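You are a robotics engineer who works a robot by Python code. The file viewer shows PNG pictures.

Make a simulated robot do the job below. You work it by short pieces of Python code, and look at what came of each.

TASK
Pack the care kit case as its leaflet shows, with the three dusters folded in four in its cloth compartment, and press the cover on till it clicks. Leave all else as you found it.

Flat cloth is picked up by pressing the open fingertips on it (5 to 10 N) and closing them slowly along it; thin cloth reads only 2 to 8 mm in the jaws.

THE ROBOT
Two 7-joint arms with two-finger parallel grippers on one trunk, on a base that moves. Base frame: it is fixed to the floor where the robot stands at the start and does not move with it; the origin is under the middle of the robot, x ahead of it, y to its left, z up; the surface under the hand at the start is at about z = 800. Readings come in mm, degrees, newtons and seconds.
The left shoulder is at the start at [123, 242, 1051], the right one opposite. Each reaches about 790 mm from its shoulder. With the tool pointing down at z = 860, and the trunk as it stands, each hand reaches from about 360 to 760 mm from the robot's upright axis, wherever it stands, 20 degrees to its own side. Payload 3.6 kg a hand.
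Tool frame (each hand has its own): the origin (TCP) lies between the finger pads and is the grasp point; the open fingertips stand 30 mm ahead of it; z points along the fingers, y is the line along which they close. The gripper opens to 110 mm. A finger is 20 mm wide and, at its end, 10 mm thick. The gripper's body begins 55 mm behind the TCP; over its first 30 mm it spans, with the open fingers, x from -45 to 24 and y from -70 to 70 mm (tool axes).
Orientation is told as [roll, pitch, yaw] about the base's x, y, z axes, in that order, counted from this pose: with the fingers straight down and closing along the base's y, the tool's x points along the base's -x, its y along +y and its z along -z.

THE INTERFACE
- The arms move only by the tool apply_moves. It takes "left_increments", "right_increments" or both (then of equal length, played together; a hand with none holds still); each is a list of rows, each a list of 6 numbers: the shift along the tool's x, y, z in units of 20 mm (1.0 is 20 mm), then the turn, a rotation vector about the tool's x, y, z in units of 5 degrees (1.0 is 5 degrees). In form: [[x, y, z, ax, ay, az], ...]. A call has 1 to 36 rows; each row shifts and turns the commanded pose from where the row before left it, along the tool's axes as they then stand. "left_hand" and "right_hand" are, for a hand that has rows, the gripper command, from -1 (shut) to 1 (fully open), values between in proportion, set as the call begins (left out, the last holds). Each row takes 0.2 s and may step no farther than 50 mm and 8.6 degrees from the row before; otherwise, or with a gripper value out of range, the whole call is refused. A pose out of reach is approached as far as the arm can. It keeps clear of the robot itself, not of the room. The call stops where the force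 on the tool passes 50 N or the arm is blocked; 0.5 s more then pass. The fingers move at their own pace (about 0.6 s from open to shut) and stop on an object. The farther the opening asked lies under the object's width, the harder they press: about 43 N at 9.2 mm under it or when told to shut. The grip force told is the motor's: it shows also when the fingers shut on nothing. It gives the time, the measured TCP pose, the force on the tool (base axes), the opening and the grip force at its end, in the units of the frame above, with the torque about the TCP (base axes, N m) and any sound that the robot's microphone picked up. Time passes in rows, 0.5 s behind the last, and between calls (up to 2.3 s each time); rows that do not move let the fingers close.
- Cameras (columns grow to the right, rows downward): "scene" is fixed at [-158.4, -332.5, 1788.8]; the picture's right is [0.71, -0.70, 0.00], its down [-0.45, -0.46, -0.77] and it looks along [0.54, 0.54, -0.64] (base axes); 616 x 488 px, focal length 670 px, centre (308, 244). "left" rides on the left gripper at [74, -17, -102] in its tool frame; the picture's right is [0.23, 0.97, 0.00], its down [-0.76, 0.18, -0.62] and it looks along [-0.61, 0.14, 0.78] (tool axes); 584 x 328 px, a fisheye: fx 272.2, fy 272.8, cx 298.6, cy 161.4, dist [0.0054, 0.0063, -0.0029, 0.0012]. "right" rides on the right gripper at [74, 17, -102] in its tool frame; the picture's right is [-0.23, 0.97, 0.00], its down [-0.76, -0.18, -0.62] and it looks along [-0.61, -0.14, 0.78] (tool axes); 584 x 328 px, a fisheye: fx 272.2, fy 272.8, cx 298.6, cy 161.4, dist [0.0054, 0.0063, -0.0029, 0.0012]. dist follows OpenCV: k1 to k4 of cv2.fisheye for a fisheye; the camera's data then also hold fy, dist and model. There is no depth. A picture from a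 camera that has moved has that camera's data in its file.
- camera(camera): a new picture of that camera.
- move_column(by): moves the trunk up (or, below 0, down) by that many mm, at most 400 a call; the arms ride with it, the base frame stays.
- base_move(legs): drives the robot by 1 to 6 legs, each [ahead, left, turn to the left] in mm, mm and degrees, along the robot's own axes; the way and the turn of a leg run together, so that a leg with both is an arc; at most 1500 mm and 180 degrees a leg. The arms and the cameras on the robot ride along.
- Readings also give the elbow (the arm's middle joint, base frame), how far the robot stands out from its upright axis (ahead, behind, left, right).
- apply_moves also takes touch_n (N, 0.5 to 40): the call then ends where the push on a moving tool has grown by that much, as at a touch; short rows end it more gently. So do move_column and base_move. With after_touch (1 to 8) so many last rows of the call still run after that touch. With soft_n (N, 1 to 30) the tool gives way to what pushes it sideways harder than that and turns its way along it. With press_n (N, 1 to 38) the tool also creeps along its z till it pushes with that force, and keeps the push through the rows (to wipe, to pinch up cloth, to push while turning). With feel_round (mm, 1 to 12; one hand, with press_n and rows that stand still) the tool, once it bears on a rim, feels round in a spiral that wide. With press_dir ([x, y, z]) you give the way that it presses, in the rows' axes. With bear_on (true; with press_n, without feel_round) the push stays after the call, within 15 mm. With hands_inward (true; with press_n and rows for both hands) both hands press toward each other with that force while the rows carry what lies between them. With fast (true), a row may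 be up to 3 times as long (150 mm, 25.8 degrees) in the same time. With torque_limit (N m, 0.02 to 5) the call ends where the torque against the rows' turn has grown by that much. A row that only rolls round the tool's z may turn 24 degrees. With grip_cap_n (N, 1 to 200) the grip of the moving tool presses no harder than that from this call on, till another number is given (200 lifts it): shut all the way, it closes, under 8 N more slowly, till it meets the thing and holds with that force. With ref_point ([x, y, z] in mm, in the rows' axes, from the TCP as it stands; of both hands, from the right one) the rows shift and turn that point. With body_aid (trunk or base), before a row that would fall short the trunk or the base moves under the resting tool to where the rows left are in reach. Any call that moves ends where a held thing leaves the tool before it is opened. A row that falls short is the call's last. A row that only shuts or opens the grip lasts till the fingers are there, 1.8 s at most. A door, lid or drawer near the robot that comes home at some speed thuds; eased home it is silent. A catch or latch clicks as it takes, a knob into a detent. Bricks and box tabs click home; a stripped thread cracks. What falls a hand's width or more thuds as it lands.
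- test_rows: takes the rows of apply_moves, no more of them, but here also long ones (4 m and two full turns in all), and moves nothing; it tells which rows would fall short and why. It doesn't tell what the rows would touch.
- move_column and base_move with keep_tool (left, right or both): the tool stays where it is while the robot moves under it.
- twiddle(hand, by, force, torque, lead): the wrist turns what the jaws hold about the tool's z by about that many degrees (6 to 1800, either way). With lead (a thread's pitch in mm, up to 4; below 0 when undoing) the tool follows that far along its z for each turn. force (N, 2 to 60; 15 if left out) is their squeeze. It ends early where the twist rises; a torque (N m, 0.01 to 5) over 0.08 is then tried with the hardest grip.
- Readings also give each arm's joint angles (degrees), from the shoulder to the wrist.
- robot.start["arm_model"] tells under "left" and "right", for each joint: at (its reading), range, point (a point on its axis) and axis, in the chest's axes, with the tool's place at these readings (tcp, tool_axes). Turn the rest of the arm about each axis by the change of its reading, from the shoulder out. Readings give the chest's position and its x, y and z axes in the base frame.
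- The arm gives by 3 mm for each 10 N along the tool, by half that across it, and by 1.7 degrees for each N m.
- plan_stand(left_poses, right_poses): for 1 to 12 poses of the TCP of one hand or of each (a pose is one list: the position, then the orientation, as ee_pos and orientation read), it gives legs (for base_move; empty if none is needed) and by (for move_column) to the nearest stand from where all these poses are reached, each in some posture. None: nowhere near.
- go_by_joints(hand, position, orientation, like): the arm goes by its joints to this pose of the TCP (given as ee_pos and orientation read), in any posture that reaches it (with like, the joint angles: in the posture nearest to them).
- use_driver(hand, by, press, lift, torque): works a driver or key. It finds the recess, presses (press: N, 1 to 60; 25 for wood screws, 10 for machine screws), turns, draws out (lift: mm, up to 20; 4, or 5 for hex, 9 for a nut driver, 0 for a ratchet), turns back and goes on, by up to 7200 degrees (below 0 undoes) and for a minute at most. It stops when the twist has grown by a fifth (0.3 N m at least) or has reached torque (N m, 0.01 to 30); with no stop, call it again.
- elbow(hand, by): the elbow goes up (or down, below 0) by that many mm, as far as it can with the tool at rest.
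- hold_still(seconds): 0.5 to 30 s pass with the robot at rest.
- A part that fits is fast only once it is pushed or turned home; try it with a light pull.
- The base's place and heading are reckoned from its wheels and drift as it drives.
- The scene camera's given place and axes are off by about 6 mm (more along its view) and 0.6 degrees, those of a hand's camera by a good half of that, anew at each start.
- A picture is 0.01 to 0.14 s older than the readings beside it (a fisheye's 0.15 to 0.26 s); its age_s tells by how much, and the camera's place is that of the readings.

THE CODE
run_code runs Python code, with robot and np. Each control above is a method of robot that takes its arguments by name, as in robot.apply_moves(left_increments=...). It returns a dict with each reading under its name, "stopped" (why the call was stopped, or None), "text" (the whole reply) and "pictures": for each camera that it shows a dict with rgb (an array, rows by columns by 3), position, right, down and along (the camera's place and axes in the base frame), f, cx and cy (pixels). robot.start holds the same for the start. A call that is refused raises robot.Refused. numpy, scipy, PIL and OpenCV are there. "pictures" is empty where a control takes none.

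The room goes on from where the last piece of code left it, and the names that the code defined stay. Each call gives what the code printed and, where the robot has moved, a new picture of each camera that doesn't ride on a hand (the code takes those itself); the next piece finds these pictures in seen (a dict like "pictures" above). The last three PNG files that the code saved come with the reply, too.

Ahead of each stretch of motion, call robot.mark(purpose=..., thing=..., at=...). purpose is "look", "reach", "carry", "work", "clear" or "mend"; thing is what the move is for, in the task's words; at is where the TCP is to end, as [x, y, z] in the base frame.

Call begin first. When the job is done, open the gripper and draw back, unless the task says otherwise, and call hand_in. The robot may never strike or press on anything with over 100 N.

Request:
begin()

```text
The code runs in /workdir/runs/start0.
time: 0.0
left_ee_pos: [331.2, 467.2, 1063.6]
left_orientation: [0.6, -0.5, 0.1]
left_wrist_force: [0.0, 0.0, 0.0]
left_wrist_torque: [0.0, 0.0, 0.0]
left_grip_width: 110.1
left_grip_force: 0.1
left_joint angles: [47.1, 134.3, -20.6, 116.6, 163.6, -105.6, 39.3]
left_elbow: [40.0, 472.1, 1247.2]
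right_ee_pos: [475.6, 15.6, 1078.4]
right_orientation: [-0.5, 0.2, -0.1]
right_wrist_force: [0.0, 0.0, 0.0]
right_wrist_torque: [0.0, 0.0, 0.0]
right_grip_width: 110.1
right_grip_force: 0.1
right_joint angles: [141.8, 7.5, -94.5, 82.8, -94.7, 117.0, -143.7]
right_elbow: [379.9, -253.0, 1229.1]
trunk travel left (down, up): [-170.0, 593.0]
robot x, y, heading: [2.8, -0.7, -0.2]
stands out: [530.0, 270.0, 540.0, 310.0]
chest position: [104.1, 0.1, 1056.6]
chest axes: [[0.9576, -0.0001, -0.288], [0.0, 1.0, -0.0002], [0.288, 0.0002, 0.9576]]
at 0 s; pictures: scene
```

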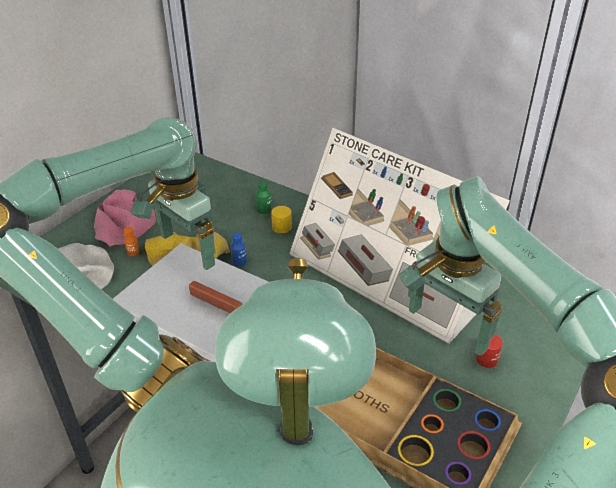

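```python
from PIL import Image
import json
def save(p,name,scale=1):
    im=Image.fromarray(p['rgb'])
    if scale!=1: im=im.resize((int(im.width*scale),int(im.height*scale)),Image.LANCZOS)
    im.save(name)
P={}
for c in ['scene','left','right']:
    r=robot.camera(camera=c)
    P[c]=r['pictures'][c]
    print(c,{k:v for k,v in P[c].items() if k!='rgb'})
    save(P[c],c+'.png',2)
print(robot.start.keys())
print(robot.start['arm_model'])
```

```text
scene {'position': array([-158.4, -332.5, 1788.8]), 'right': array([ 0.7095, -0.7047,  0.    ]), 'down': array([-0.452 , -0.4551, -0.7672]), 'along': array([ 0.5406,  0.5443, -0.6414]), 'f': 670.4, 'cx': 308.0, 'cy': 244.0, 'age_s': 0.05}
left {'position': array([ 258.3,  449.2, 1164.8]), 'right': array([-0.2295,  0.9733,  0.0087]), 'down': array([0.7561, 0.1726, 0.6313]), 'along': array([ 0.6129,  0.1515, -0.7755]), 'f': 272.2, 'cx': 298.6, 'cy': 161.4, 'fy': 272.8, 'dist': array([ 0.0054,  0.0063, -0.0029,  0.0012]), 'model': 'fisheye', 'age_s': 0.198}
right {'position': array([ 402.4,   34.3, 1180.2]), 'right': array([ 0.2294,  0.9733, -0.0092]), 'down': array([ 0.7642, -0.1742,  0.6211]), 'along': array([ 0.6028, -0.1495, -0.7838]), 'f': 272.2, 'cx': 298.6, 'cy': 161.4, 'fy': 272.8, 'dist': array([ 0.0054,  0.0063, -0.0029,  0.0012]), 'model': 'fisheye', 'age_s': 0.227}
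dict_keys(['stopped', 'text', 'time', 'left_ee_pos', 'left_orientation', 'left_wrist_force', 'left_wrist_torque', 'left_grip_width', 'left_grip_force', 'left_joint angles', 'left_elbow', 'right_ee_pos', 'right_orientation', 'right_wrist_force', 'right_wrist_torque', 'right_grip_width', 'right_grip_force', 'right_joint angles', 'right_elbow', 'trunk travel left (down, up)', 'robot x, y, heading', 'stands out', 'chest position', 'chest axes', 'pictures', 'arm_model'])
{'left': {'at': [47.1, 134.33, -20.56, 116.61, 163.6, -105.58, 39.35], 'range': [[-66.0, 170.0], [-23.0, 147.0], [-147.0, 147.0], [2.0, 144.0], [-164.0, 164.0], [-164.0, 164.0], [-172.0, 172.0]], 'point': [[19.3, 173.5, 0.2], [19.3, 241.5, 0.2], [-28.6, 308.4, 44.7], [-116.5, 471.8, 163.6], [-30.3, 484.3, 205.5], [158.4, 464.6, 254.1], [174.7, 465.2, 201.6]], 'axis': [[0.0001, -1.0, -0.0002], [0.6803, -0.0001, 0.7329], [0.5122, -0.7152, -0.4756], [0.2519, 0.6544, -0.713], [-0.9636, 0.1009, -0.2477], [-0.6691, -0.6764, 0.3079], [-0.2972, -0.0108, 0.9547]], 'slides': [False, False, False, False, False, False, False], 'tcp': [214.8, 466.6, 72.7], 'tool_axes': [[-0.9548, -0.0025, -0.2973], [-0.0056, 0.9999, 0.0096], [0.2972, 0.0108, -0.9547]]}, 'right': {'at': [141.78, 7.47, -94.55, 82.82, -94.68, 116.96, -143.71], 'range': [[-66.0, 170.0], [-23.0, 147.0], [-147.0, 147.0], [2.0, 144.0], [-164.0, 164.0], [-164.0, 164.0], [-172.0, 172.0]], 'point': [[19.4, -173.9, 0.1], [19.4, -241.9, 0.1], [76.7, -254.1, 73.0], [214.8, -253.7, 244.8], [252.1, -172.2, 281.0], [294.7, 16.7, 310.4], [310.4, 16.2, 257.6]], 'axis': [[0.0001, -1.0, -0.0002], [0.786, 0.0002, -0.6182], [0.613, -0.1301, 0.7793], [-0.7772, 0.0785, 0.6244], [0.2179, 0.9644, 0.1501], [-0.3456, 0.6949, -0.6306], [0.2849, -0.0084, -0.9585]], 'slides': [False, False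, False, False, False, False, False], 'tcp': [348.9, 15.1, 128.2], 'tool_axes': [[-0.9585, 0.0022, -0.285], [0.0045, 1.0, -0.0074], [0.2849, -0.0084, -0.9585]]}}
at 0 s; pictures: scene.png, left.png, right.png
```

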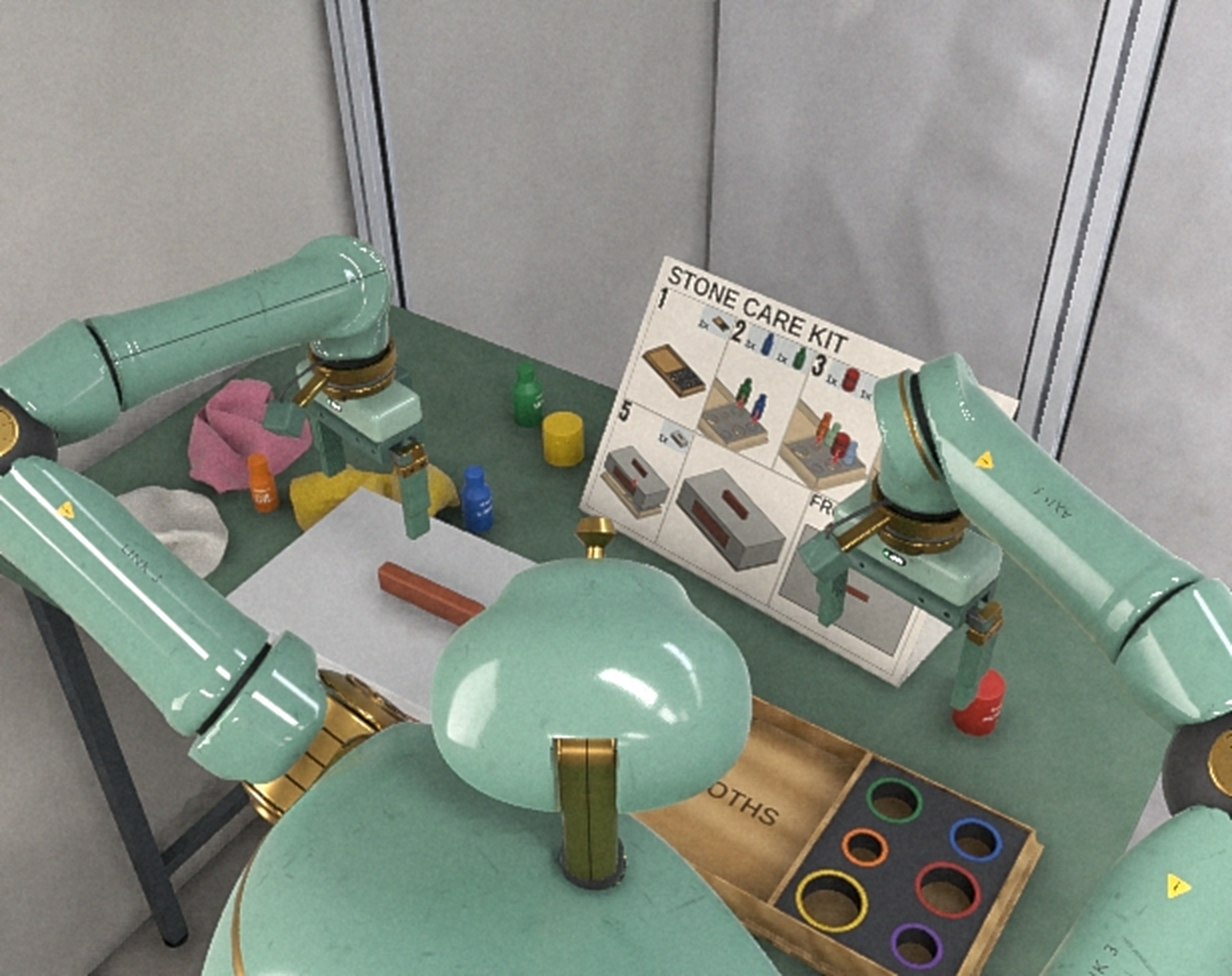

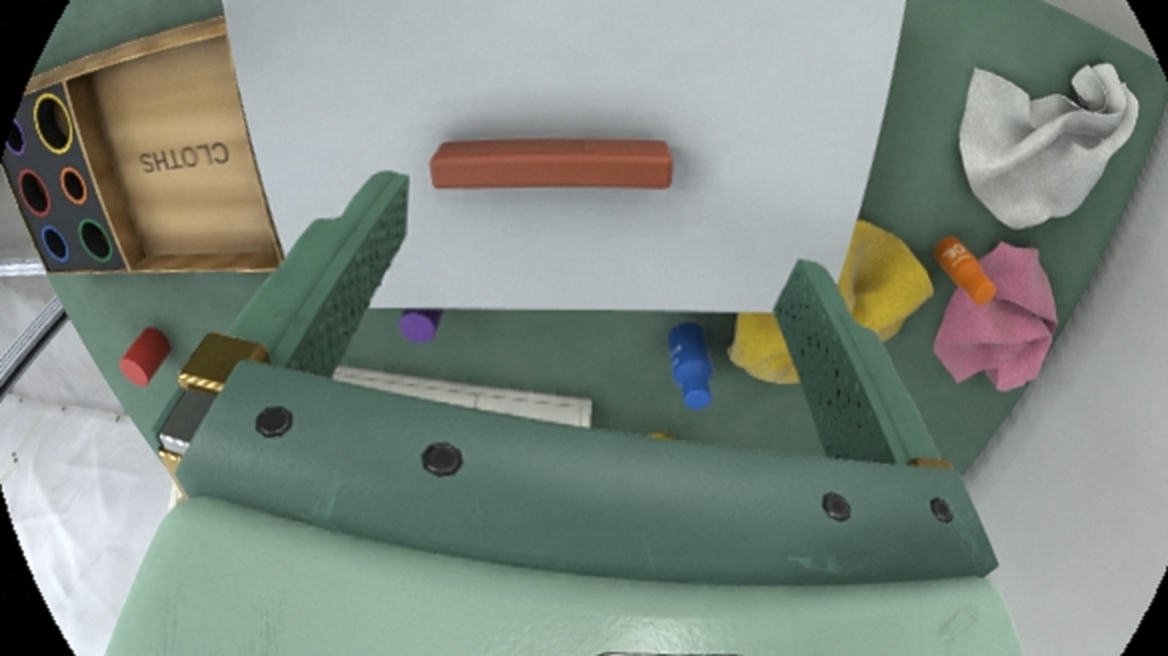

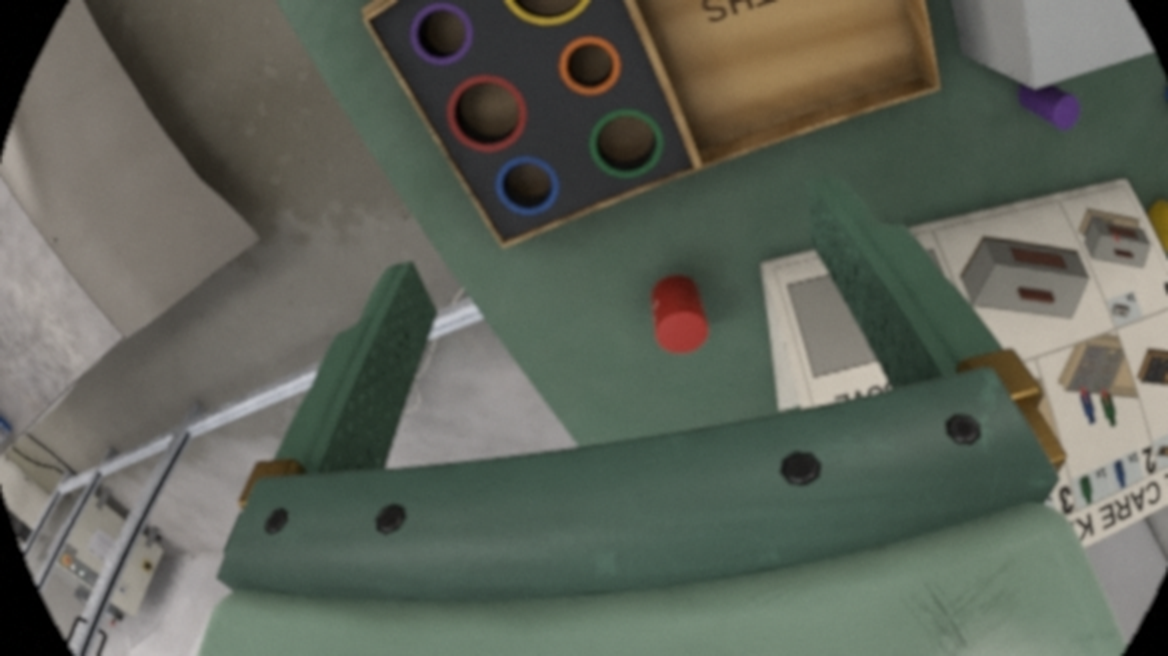

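```python
import cv2
from scipy.spatial.transform import Rotation as Rot
def crop(p,box,name,scale=4):
    im=Image.fromarray(p['rgb']).crop(box)
    im=im.resize((int(im.width*scale),int(im.height*scale)),Image.BICUBIC); im.save(name)
def ray(p,u,v):
    if p.get('model')=='fisheye':
        K=np.array([[p['f'],0,p['cx']],[0,p['fy'],p['cy']],[0,0,1]])
        xd=(u-p['cx'])/p['f']; yd=(v-p['cy'])/p['fy']
        td=np.hypot(xd,yd); t=td; k=p['dist']
        for i in range(20):
            t=td/(1+k[0]*t**2+k[1]*t**4+k[2]*t**6+k[3]*t**8)
        s=np.sin(t)/max(td,1e-9)
        d=np.array([xd*s,yd*s,np.cos(t)])
    else:
        d=np.array([(u-p['cx'])/p['f'],(v-p['cy'])/p['f'],1.]); d/=np.linalg.norm(d)
    return d[0]*p['right']+d[1]*p['down']+d[2]*p['along']
def onz(p,u,v,z):
    d=ray(p,u,v); return p['position']+d*(z-p['position'][2])/d[2]
def proj(p,X):
    X=np.asarray(X,float)
    d=X-p['position']; x=d@p['right']; y=d@p['down']; z=d@p['along']
    if p.get('model')=='fisheye':
        r=np.hypot(x,y); t=np.arctan2(r,z); k=p['dist']
        td=t*(1+k[0]*t**2+k[1]*t**4+k[2]*t**6+k[3]*t**8)
        return np.stack([p['cx']+p['f']*td*x/np.maximum(r,1e-9),p['cy']+p['fy']*td*y/np.maximum(r,1e-9)],-1)
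    return np.stack([p['cx']+p['f']*x/z,p['cy']+p['f']*y/z],-1)
def tri(*obs):
    A=np.zeros((3,3)); b=np.zeros(3)
    for p,u,v in obs:
        d=ray(p,u,v); M=np.eye(3)-np.outer(d,d); A+=M; b+=M@p['position']
    X=np.linalg.solve(A,b)
    return X,[float(np.linalg.norm(np.cross(X-p['position'],ray(p,u,v)))) for p,u,v in obs]
def ortho(p,z,x0,x1,y0,y1,s=1.0,name=None,grid=50):
    # picture: up = +x, left = +y
    xs=np.arange(x1,x0,-1/s); ys=np.arange(y1,y0,-1/s)
    Y,X=np.meshgrid(ys,xs)
    uv=proj(p,np.stack([X,Y,np.full_like(X,z)],-1)).astype(np.float32)
    im=cv2.remap(p['rgb'],uv[...,0],uv[...,1],cv2.INTER_CUBIC)
    if grid:
        ov=im.copy()
        for x in np.arange(np.ceil(x0/grid)*grid,x1,grid):
            r=int(round((x1-x)*s)); cv2.line(ov,(0,r),(im.shape[1],r),(255,255,255),1); cv2.putText(im,str(int(x)),(2,r-2),0,0.4,(255,255,0),1);cv2.putText(ov,str(int(x)),(2,r-2),0,0.4,(255,255,0),1)
        for y in np.arange(np.ceil(y0/grid)*grid,y1,grid):
            c=int(round((y1-y)*s)); cv2.line(ov,(c,0),(c,im.shape[0]),(255,255,255),1); cv2.putText(im,str(int(y)),(c+2,12),0,0.4,(255,255,0),1);cv2.putText(ov,str(int(y)),(c+2,12),0,0.4,(255,255,0),1)
        im=cv2.addWeighted(im,0.75,ov,0.25,0)
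    if name: Image.fromarray(im).save(name)
    return im
np.set_printoptions(precision=1,suppress=True)
P0=dict(P)
crop(P['scene'],(280,120,520,350),'a.png',5)
ortho(P['scene'],800,100,900,-300,1050,1,'b.png',100)
ortho(P['left'],800,100,900,-300,1050,1,'c.png',100);
```

```text
at 0 s; pictures: a.png, b.png, c.png
```

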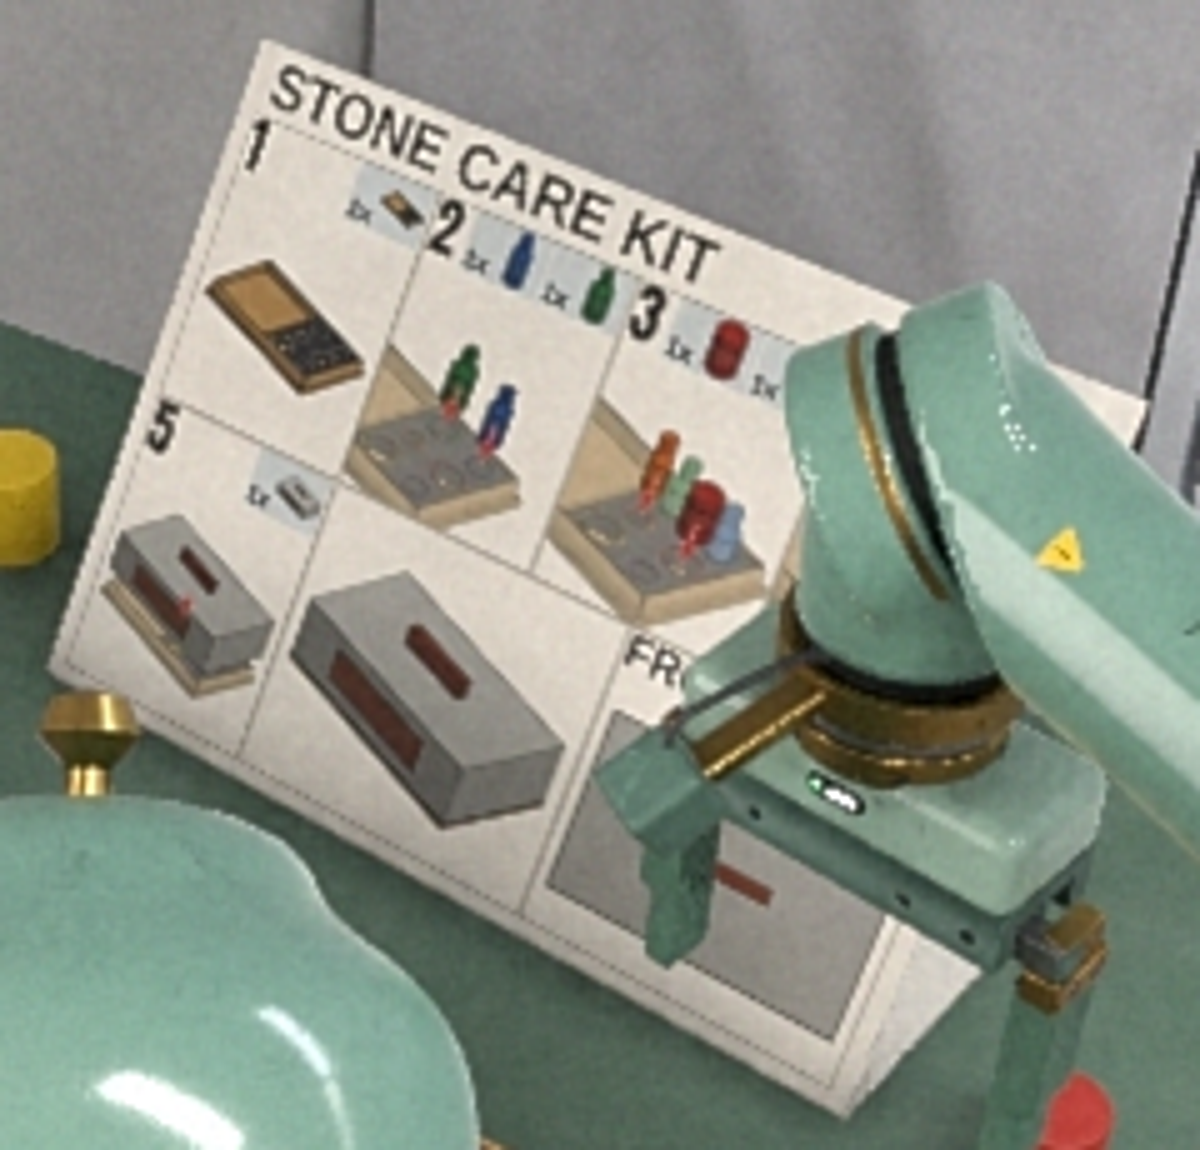

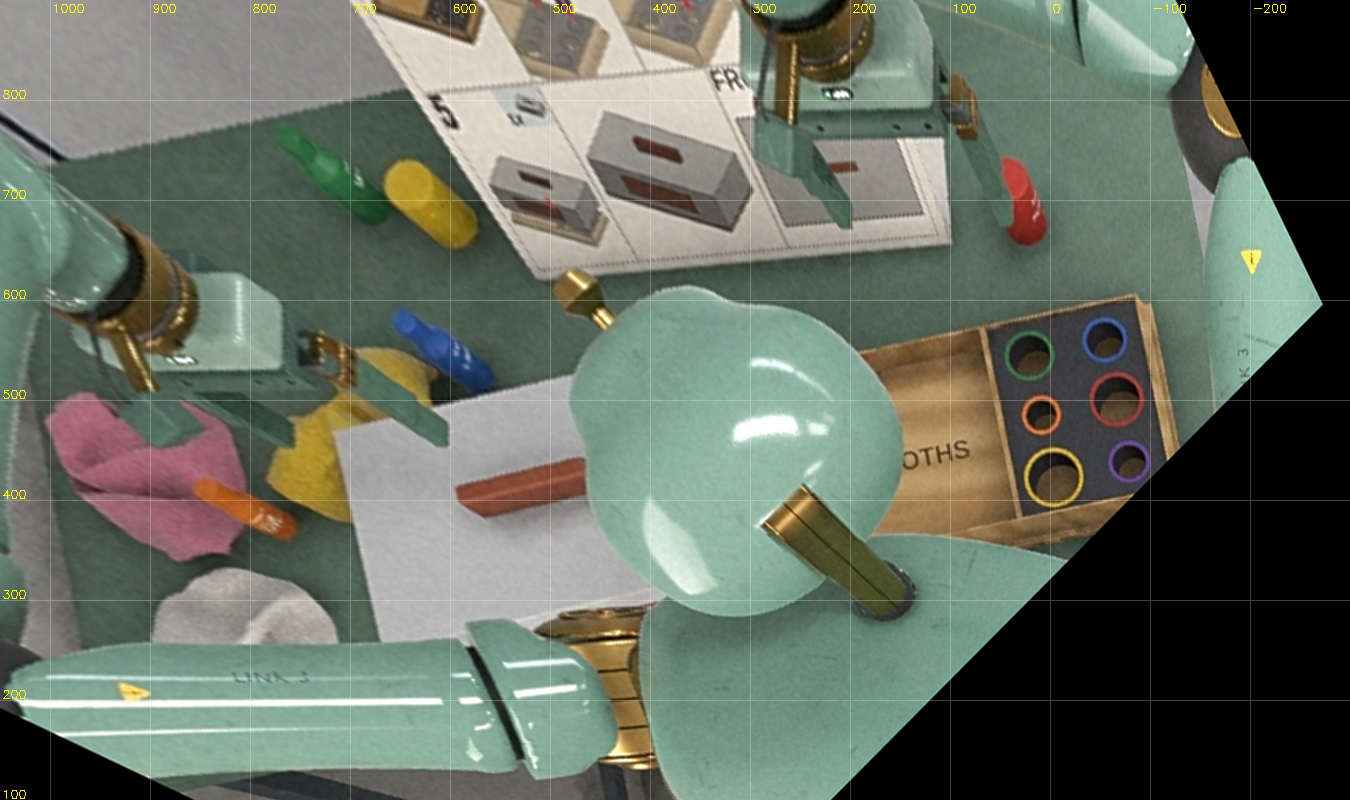

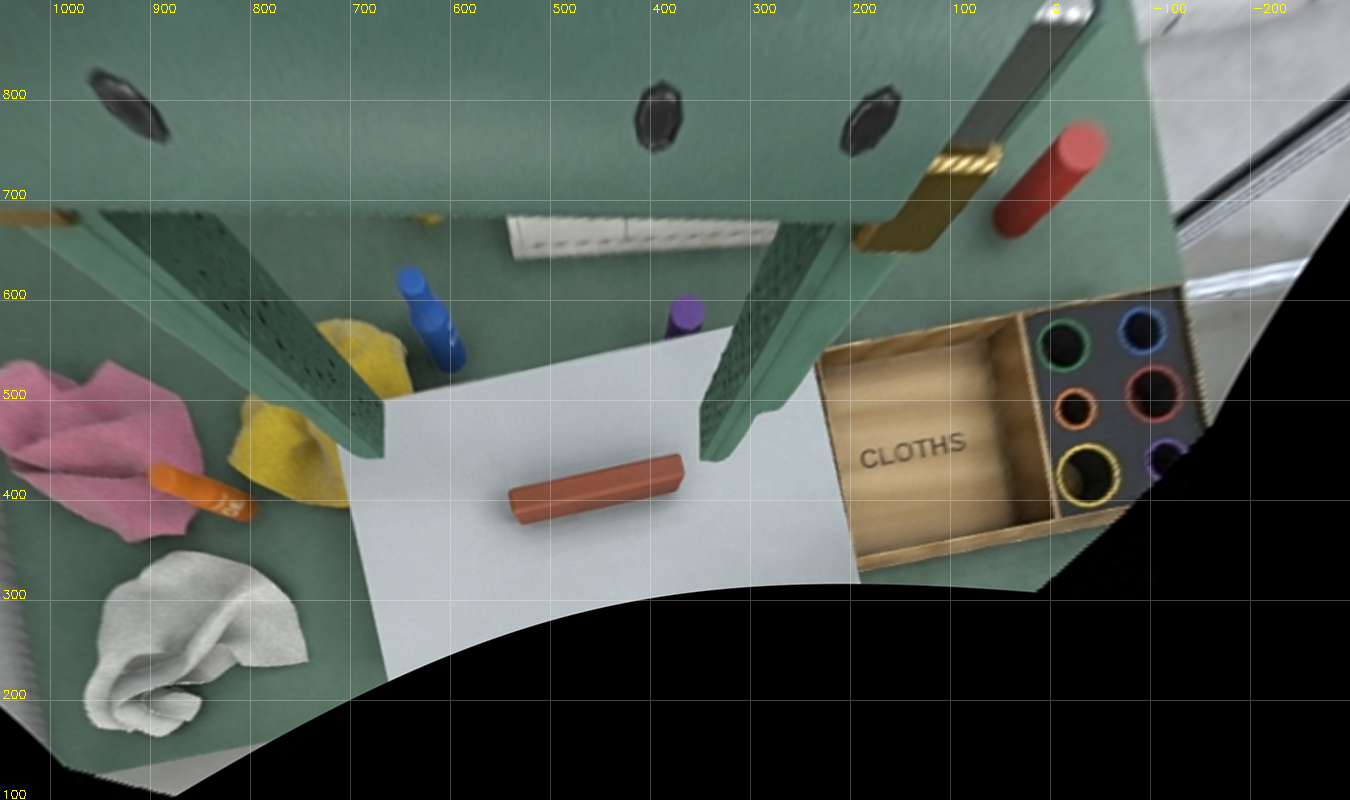

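```python
def gcrop(p,box,name,scale=6,step=10,pts=None):
    x0,y0,x1,y1=box
    W=int((x1-x0)*scale);H=int((y1-y0)*scale)
    M=np.array([[scale,0,-x0*scale],[0,scale,-y0*scale]],float)
    im=cv2.warpAffine(p['rgb'],M,(W,H),flags=cv2.INTER_CUBIC)
    ov=im.copy()
    for x in range(int(np.ceil(x0/step)*step),int(x1),step):
        c=int((x-x0)*scale); cv2.line(ov,(c,0),(c,H),(255,255,255),1)
    for y in range(int(np.ceil(y0/step)*step),int(y1),step):
        r=int((y-y0)*scale); cv2.line(ov,(0,r),(W,r),(255,255,255),1)
    im=cv2.addWeighted(im,0.85,ov,0.15,0)
    for x in range(int(np.ceil(x0/step)*step),int(x1),step):
        cv2.putText(im,str(x),(int((x-x0)*scale)+1,12),0,0.4,(255,255,0),1)
    for y in range(int(np.ceil(y0/step)*step),int(y1),step):
        cv2.putText(im,str(y),(1,int((y-y0)*scale)-1),0,0.4,(255,255,0),1)
    if pts is not None:
        for q in np.atleast_2d(pts):
            cv2.circle(im,(int(round((q[0]-x0)*scale)),int(round((q[1]-y0)*scale))),2,(255,0,255),-1)
    if name: Image.fromarray(im).save(name)
    return im
gcrop(P['scene'],(310,320,540,488),'a.png',6)
gcrop(P['scene'],(40,160,310,370),'b.png',5)
gcrop(P['right'],(170,0,584,190),'c.png',3.6,20);
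```

```text
at 0 s; pictures: a.png, b.png, c.png
```

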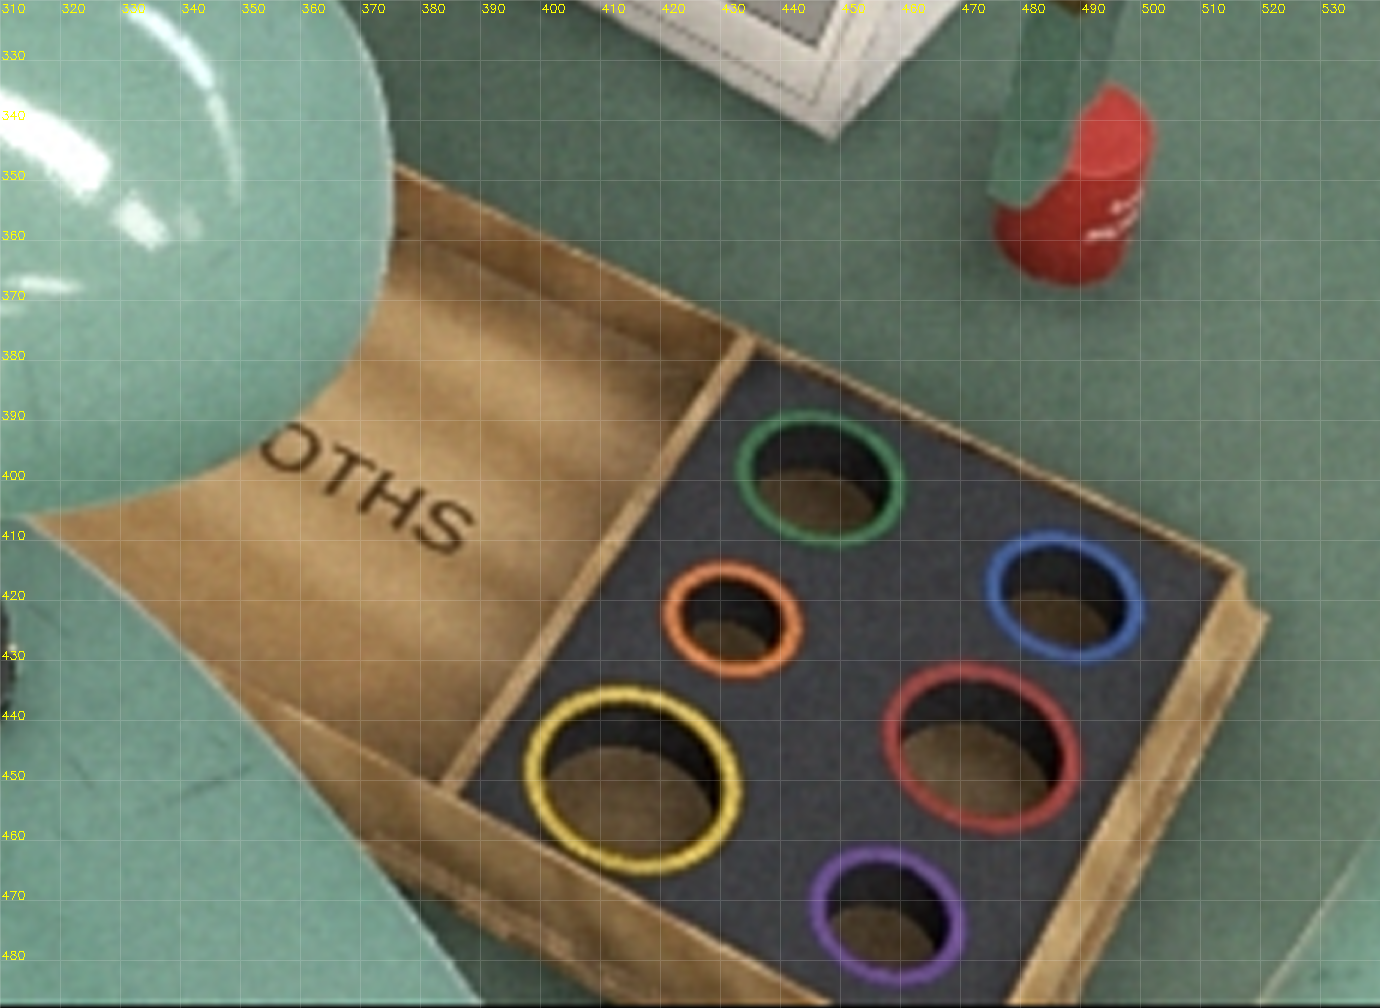

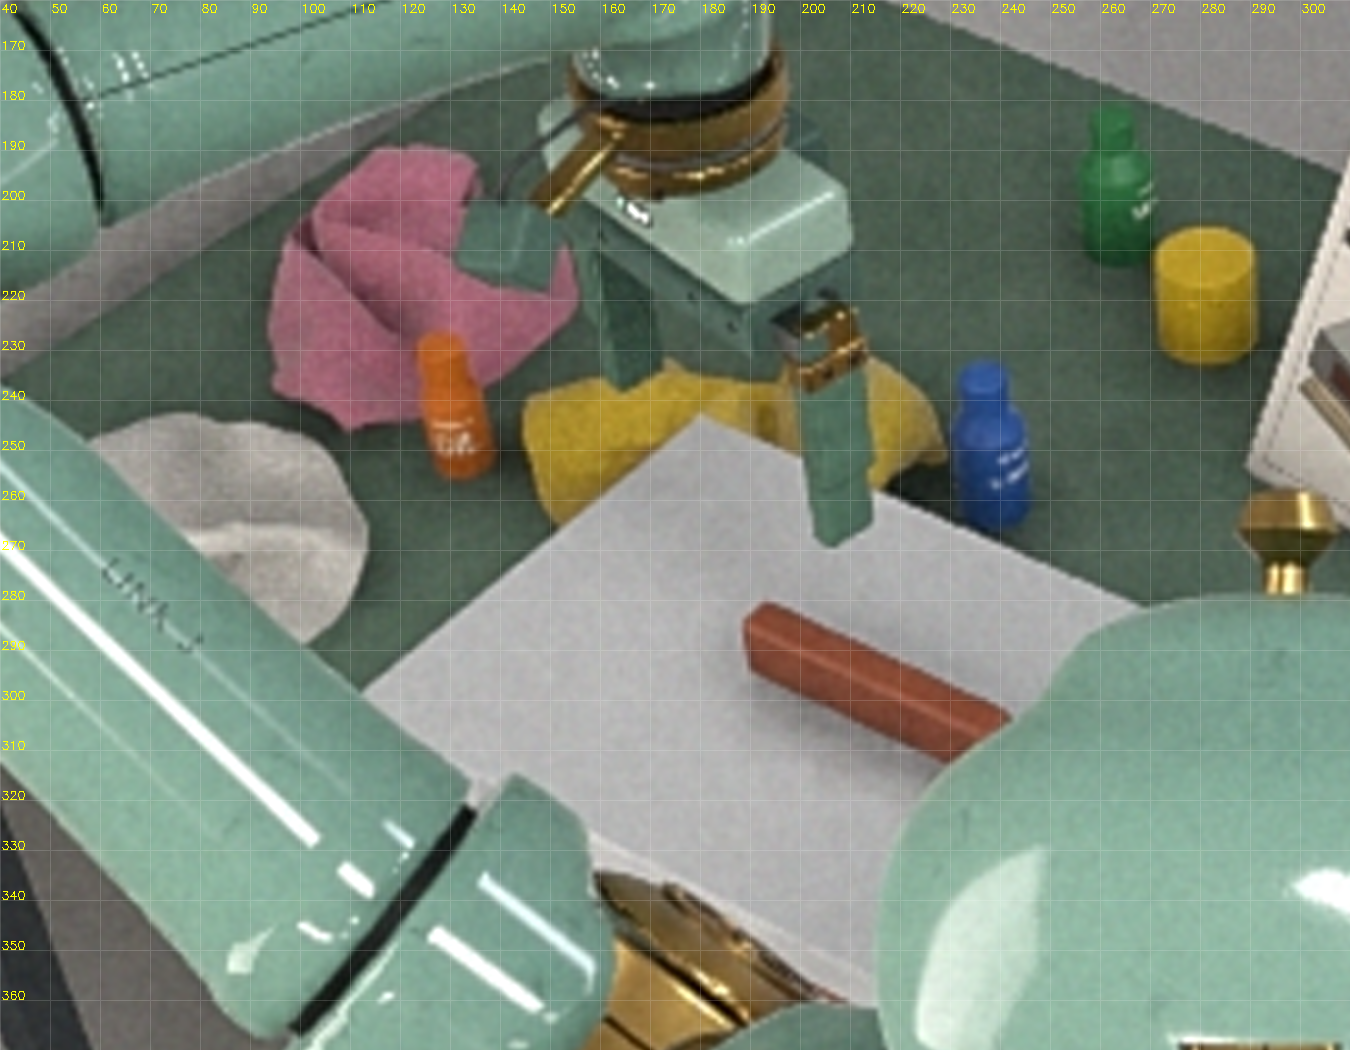

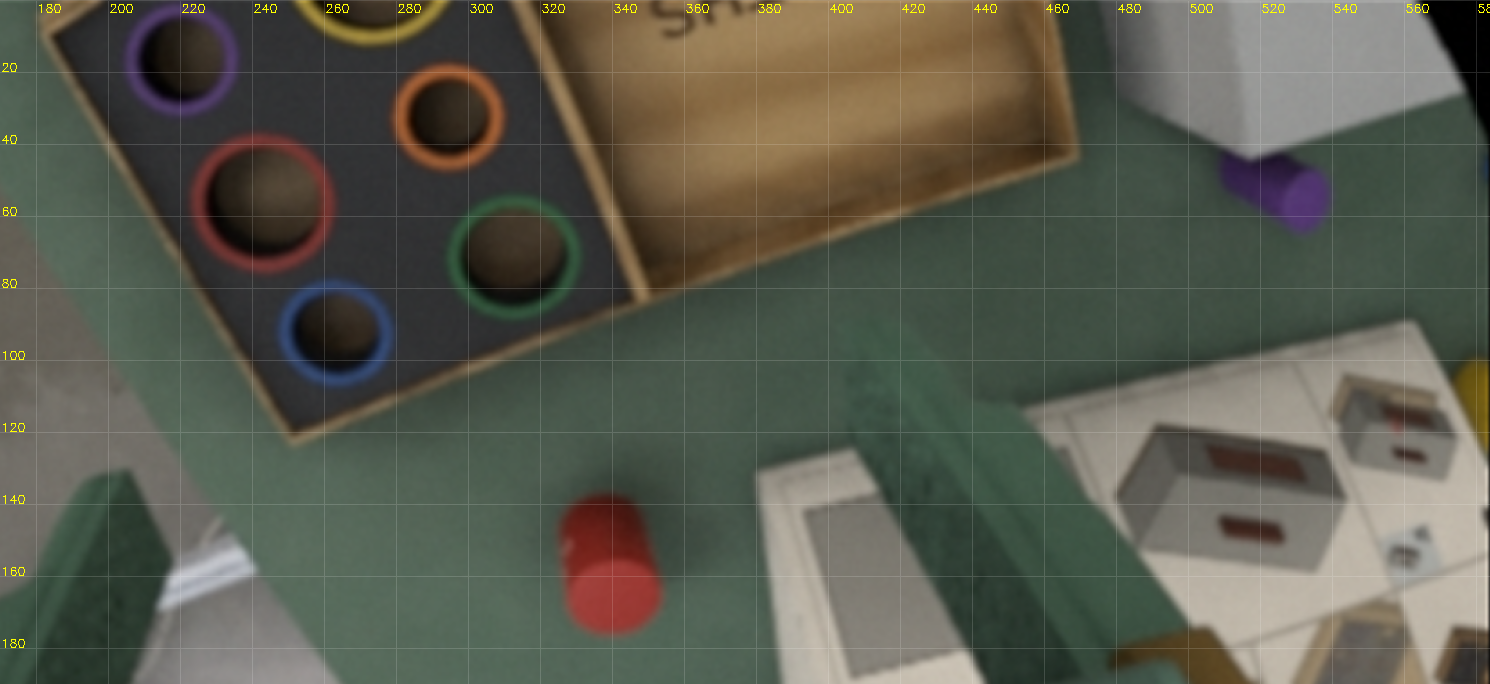

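```python
gcrop(P['left'],(0,0,240,210),'a.png',5.5)
gcrop(P['left'],(310,0,584,230),'b.png',5);
```

```text
at 0 s; pictures: a.png, b.png
```

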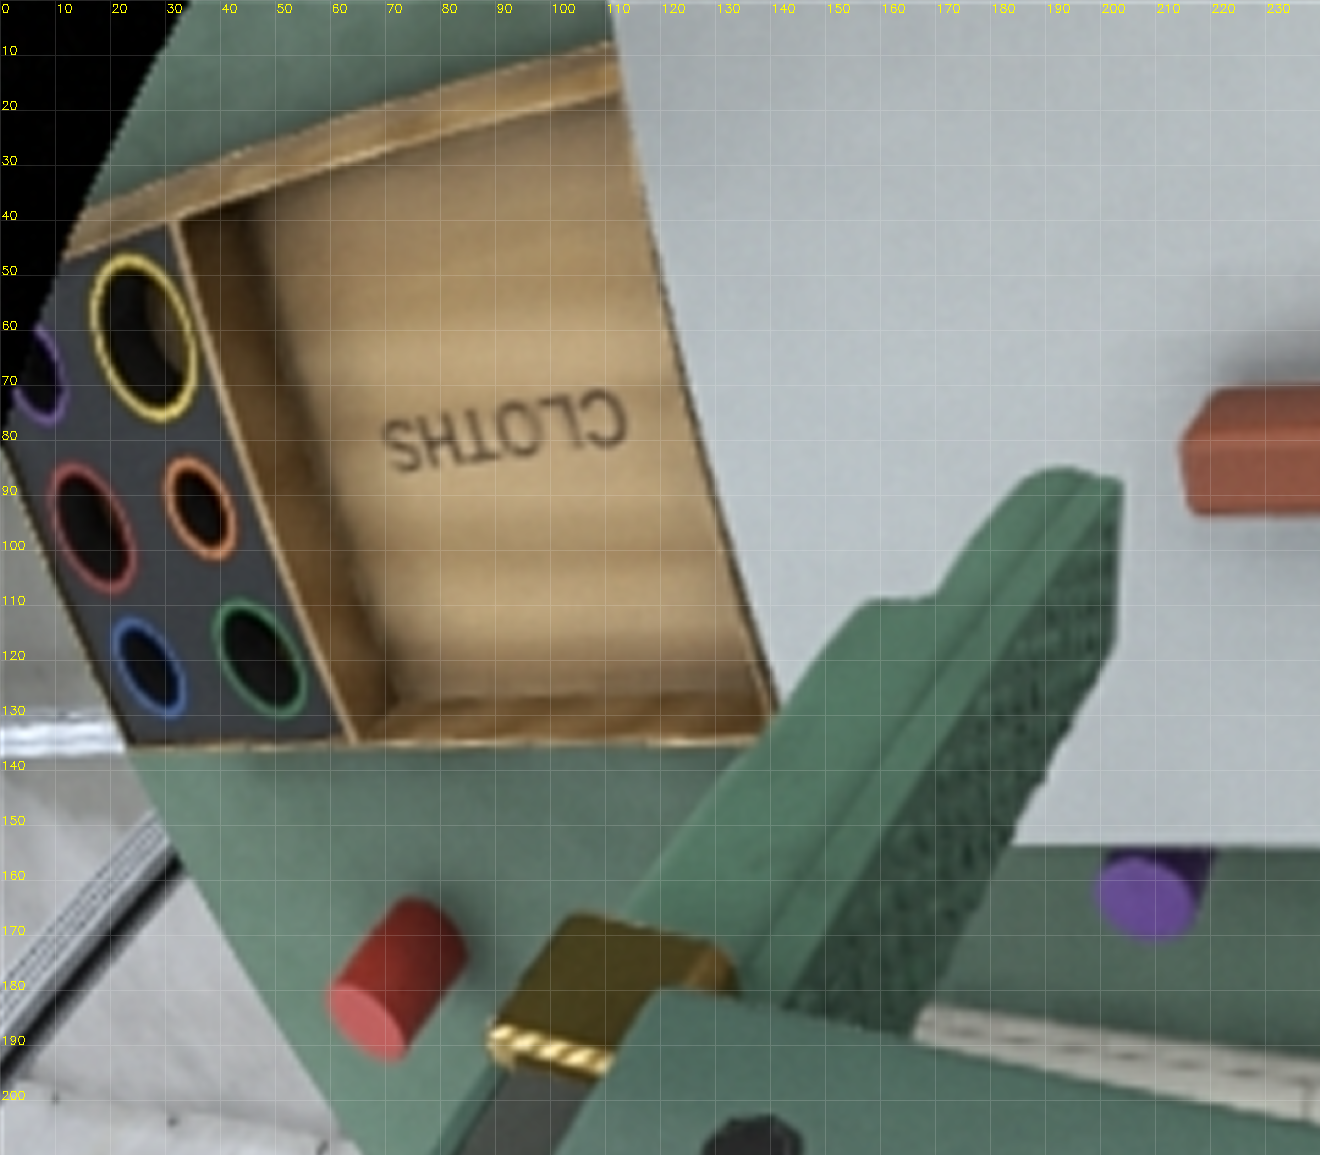

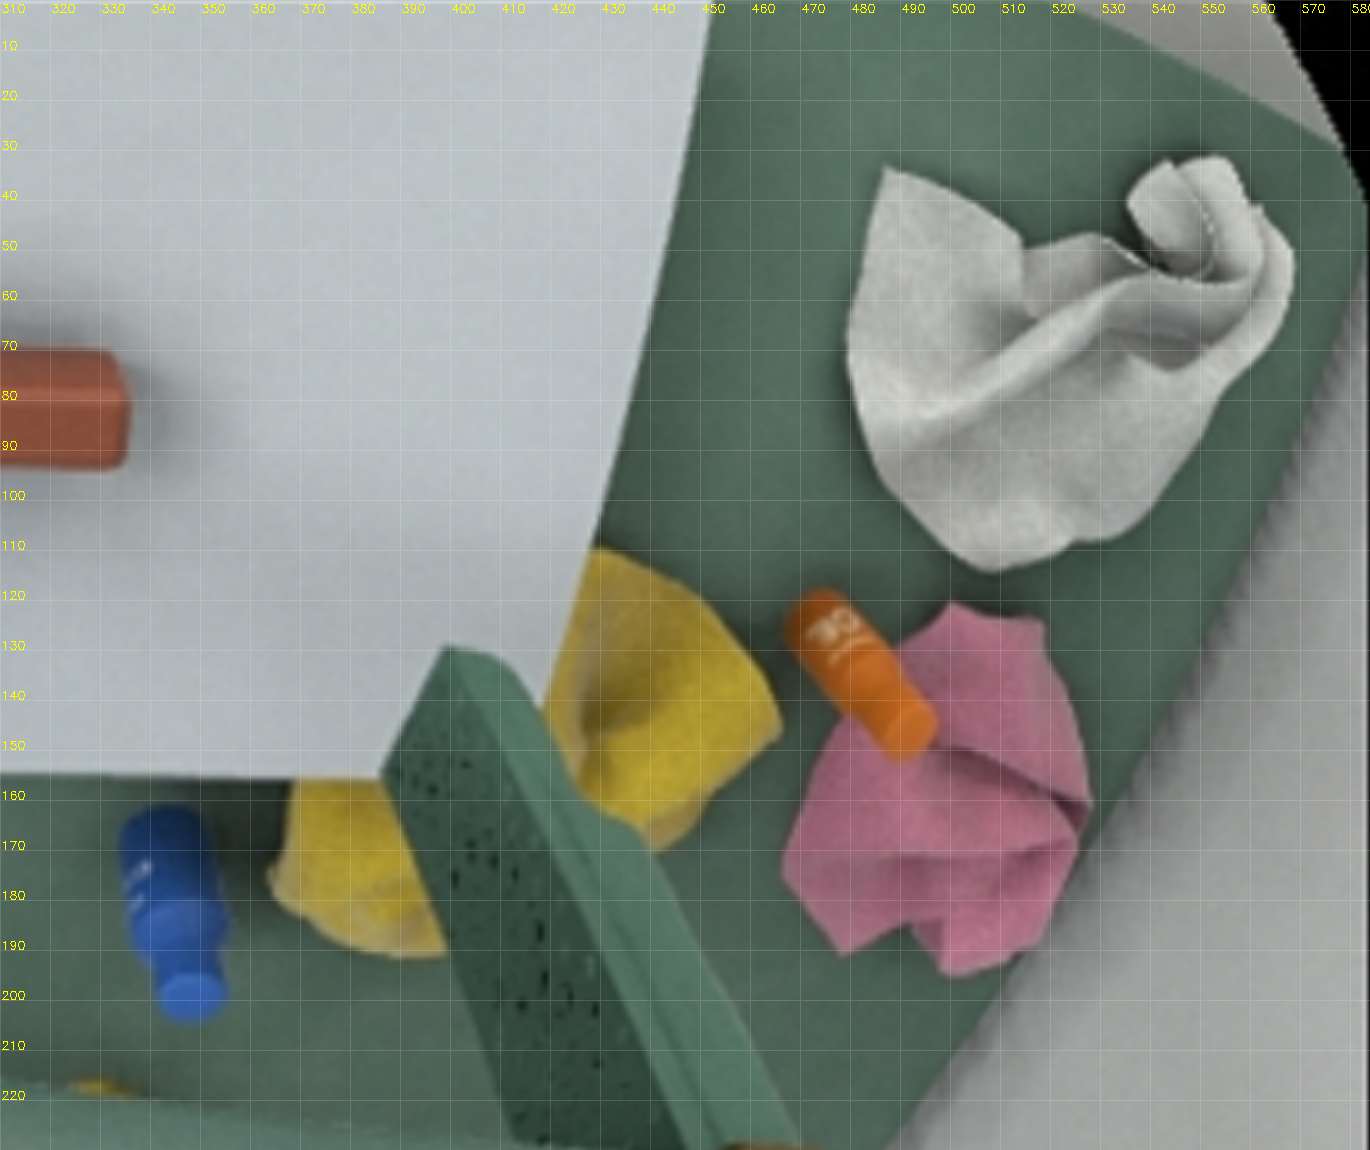

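```python
S,L,Rr=P0['scene'],P0['left'],P0['right']
def s_(x,y): return (S,310+x/6,320+y/6)
def s2(x,y): return (S,40+x/5,160+y/5)
def r_(x,y): return (Rr,170+x/3.6,y/3.6)
def l_(x,y): return (L,x/5.5,y/5.5)
def l2(x,y): return (L,310+x/5,y/5)
F={
'green':[s_(821,479),r_(514,257),l_(259,657)],
'blue':[s_(1064,597),r_(336,333),l_(148,667)],
'orange':[s_(733,619),r_(448,117),l_(200,508)],
'red':[s_(981,747),r_(263,203),l_(91,528)],
'yellow':[s_(633,780),l_(144,337)],
'purple':[s_(887,915),r_(181,59)],
'div_far':[s_(749,338),r_(643,299),l_(352,742)],
'corner_far_right':[s_(1243,570),r_(293,445),l_(126,752)],
'div_near':[s_(447,790),l_(172,222)],
'redtop':[s_(1105,130),r_(614,597),l_(366,1021)],
'purpletop':[r_(1306,200),l_(1147,899)],
'bluetop':[s2(984,378),l2(192,997)],
'orangetop':[s2(440,348),l2(910,735)],
'handleL_far':[s2(765,602),l2(127,468)],
'handleL_near':[s2(744,624),l2(130,400)],
'leaflet_L':[s2(1247,467),r_(1414,321),(L,296,199.5)],
'leaflet_R':[s_(832,140),r_(756,471)],
'pinkcorner':[s2(349,431),l2(952,602)],
}
for k,o in F.items():
    X,e=tri(*o); print(k,X,np.round(e,1))
for k,o in dict(greenbase=s2(1119,245),yellowbase=s2(1207,335),bluebase=s2(997,510),orangebase=s2(466,460),redbase=s_(1060,240)).items():
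    print(k,onz(*o,800))
```

```text
green [532.   17.2 820.5] [4.  4.2 4. ]
blue [547.  -57.8 820.7] [2.8 3.3 3.6]
orange [473.4   5.6 820.8] [3.8 4.5 3.8]
red [488.  -69.3 820.4] [2.6 3.8 3.5]
yellow [413.8 -10.  818.9] [1.9 1.9]
purple [424.9 -81.6 818.3] [3.1 3.1]
div_far [557.   62.7 825.5] [5.1 4.3 4.6]
corner_far_right [589.5 -90.  824.6] [3.2 2.9 3.7]
div_near [372.6  22.3 823.3] [1.8 1.8]
redtop [690.2  28.6 840.7] [5.4 5.6 4.4]
purpletop [540.4 374.1 846.7] [3.7 3.7]
bluetop [549.8 602.5 855.6] [11.1 11.1]
orangetop [404.6 834.1 826.8] [14.6 14.6]
handleL_far [373.7 524.6 875.5] [4.3 4.3]
handleL_near [358.8 520.4 874.7] [2.9 2.9]
leaflet_L [635.9 532.5 794.4] [11.8  4.   9.3]
leaflet_R [692.5 118.4 755.6] [1.1 1.1]
pinkcorner [377.4 899.8 751.7] [14.7 14.7]
greenbase [692.4 678.  800. ]
yellowbase [674.5 595.7 800. ]
bluebase [522.5 570.  800. ]
orangebase [373.9 765.8 800. ]
redbase [673.7  22.3 800. ]
at 0 s; pictures: none, as the robot has not moved
```

```python
R0=np.diag([-1.,1,-1])
def Rtool(o): return Rot.from_euler('xyz',o,degrees=True).as_matrix()@R0
def ori(R): return Rot.from_matrix(R@R0.T).as_euler('xyz',degrees=True)
st=robot.start
def toolpts(st,h,pts): return np.array(st[h+'_ee_pos'])+np.array(pts,float)@Rtool(st[h+'_orientation']).T
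tips=[[x,y,30] for x in(-10,10) for y in(-65,-55,55,65)]
ims=[]
for h in('left','right'):
    uv=proj(P0[h],toolpts(st,h,tips)); print(h,uv)
    a=gcrop(P0[h],(170,70,250,170),None,7,pts=uv); b=gcrop(P0[h],(360,70,440,170),None,7,pts=uv)
    Image.fromarray(np.hstack([a,b])).save(h+'.png')
uv=np.vstack([proj(S,toolpts(st,h,tips)) for h in('left','right')]); print(uv)
a=gcrop(S,(145,210,225,280),None,8,pts=uv); b=gcrop(S,(400,290,500,360),None,8,pts=uv)
Image.fromarray(np.hstack([a,b])).save('a.png')
```

```text
left [[184.7 112.2]
 [200.8 115. ]
 [381.3 150.1]
 [395.1 153.2]
 [185.2  80.5]
 [202.4  83.1]
 [394.2 123.2]
 [408.5 127.1]]
right [[201.7 155.9]
 [215.4 152.9]
 [395.  118. ]
 [411.1 115.2]
 [188.2 130. ]
 [202.4 126.3]
 [393.4  86.3]
 [410.6  83.7]]
[[213.3 255.2]
 [209.6 252.5]
 [171.7 224.1]
 [168.4 221.7]
 [204.1 260.7]
 [200.4 257.9]
 [162.6 229.1]
 [159.4 226.6]
 [484.8 345.6]
 [479.  341.9]
 [419.3 304.5]
 [414.2 301.3]
 [476.9 352.9]
 [471.1 349.2]
 [411.2 310.9]
 [406.1 307.7]]
at 0 s; pictures: left.png, right.png, a.png
```

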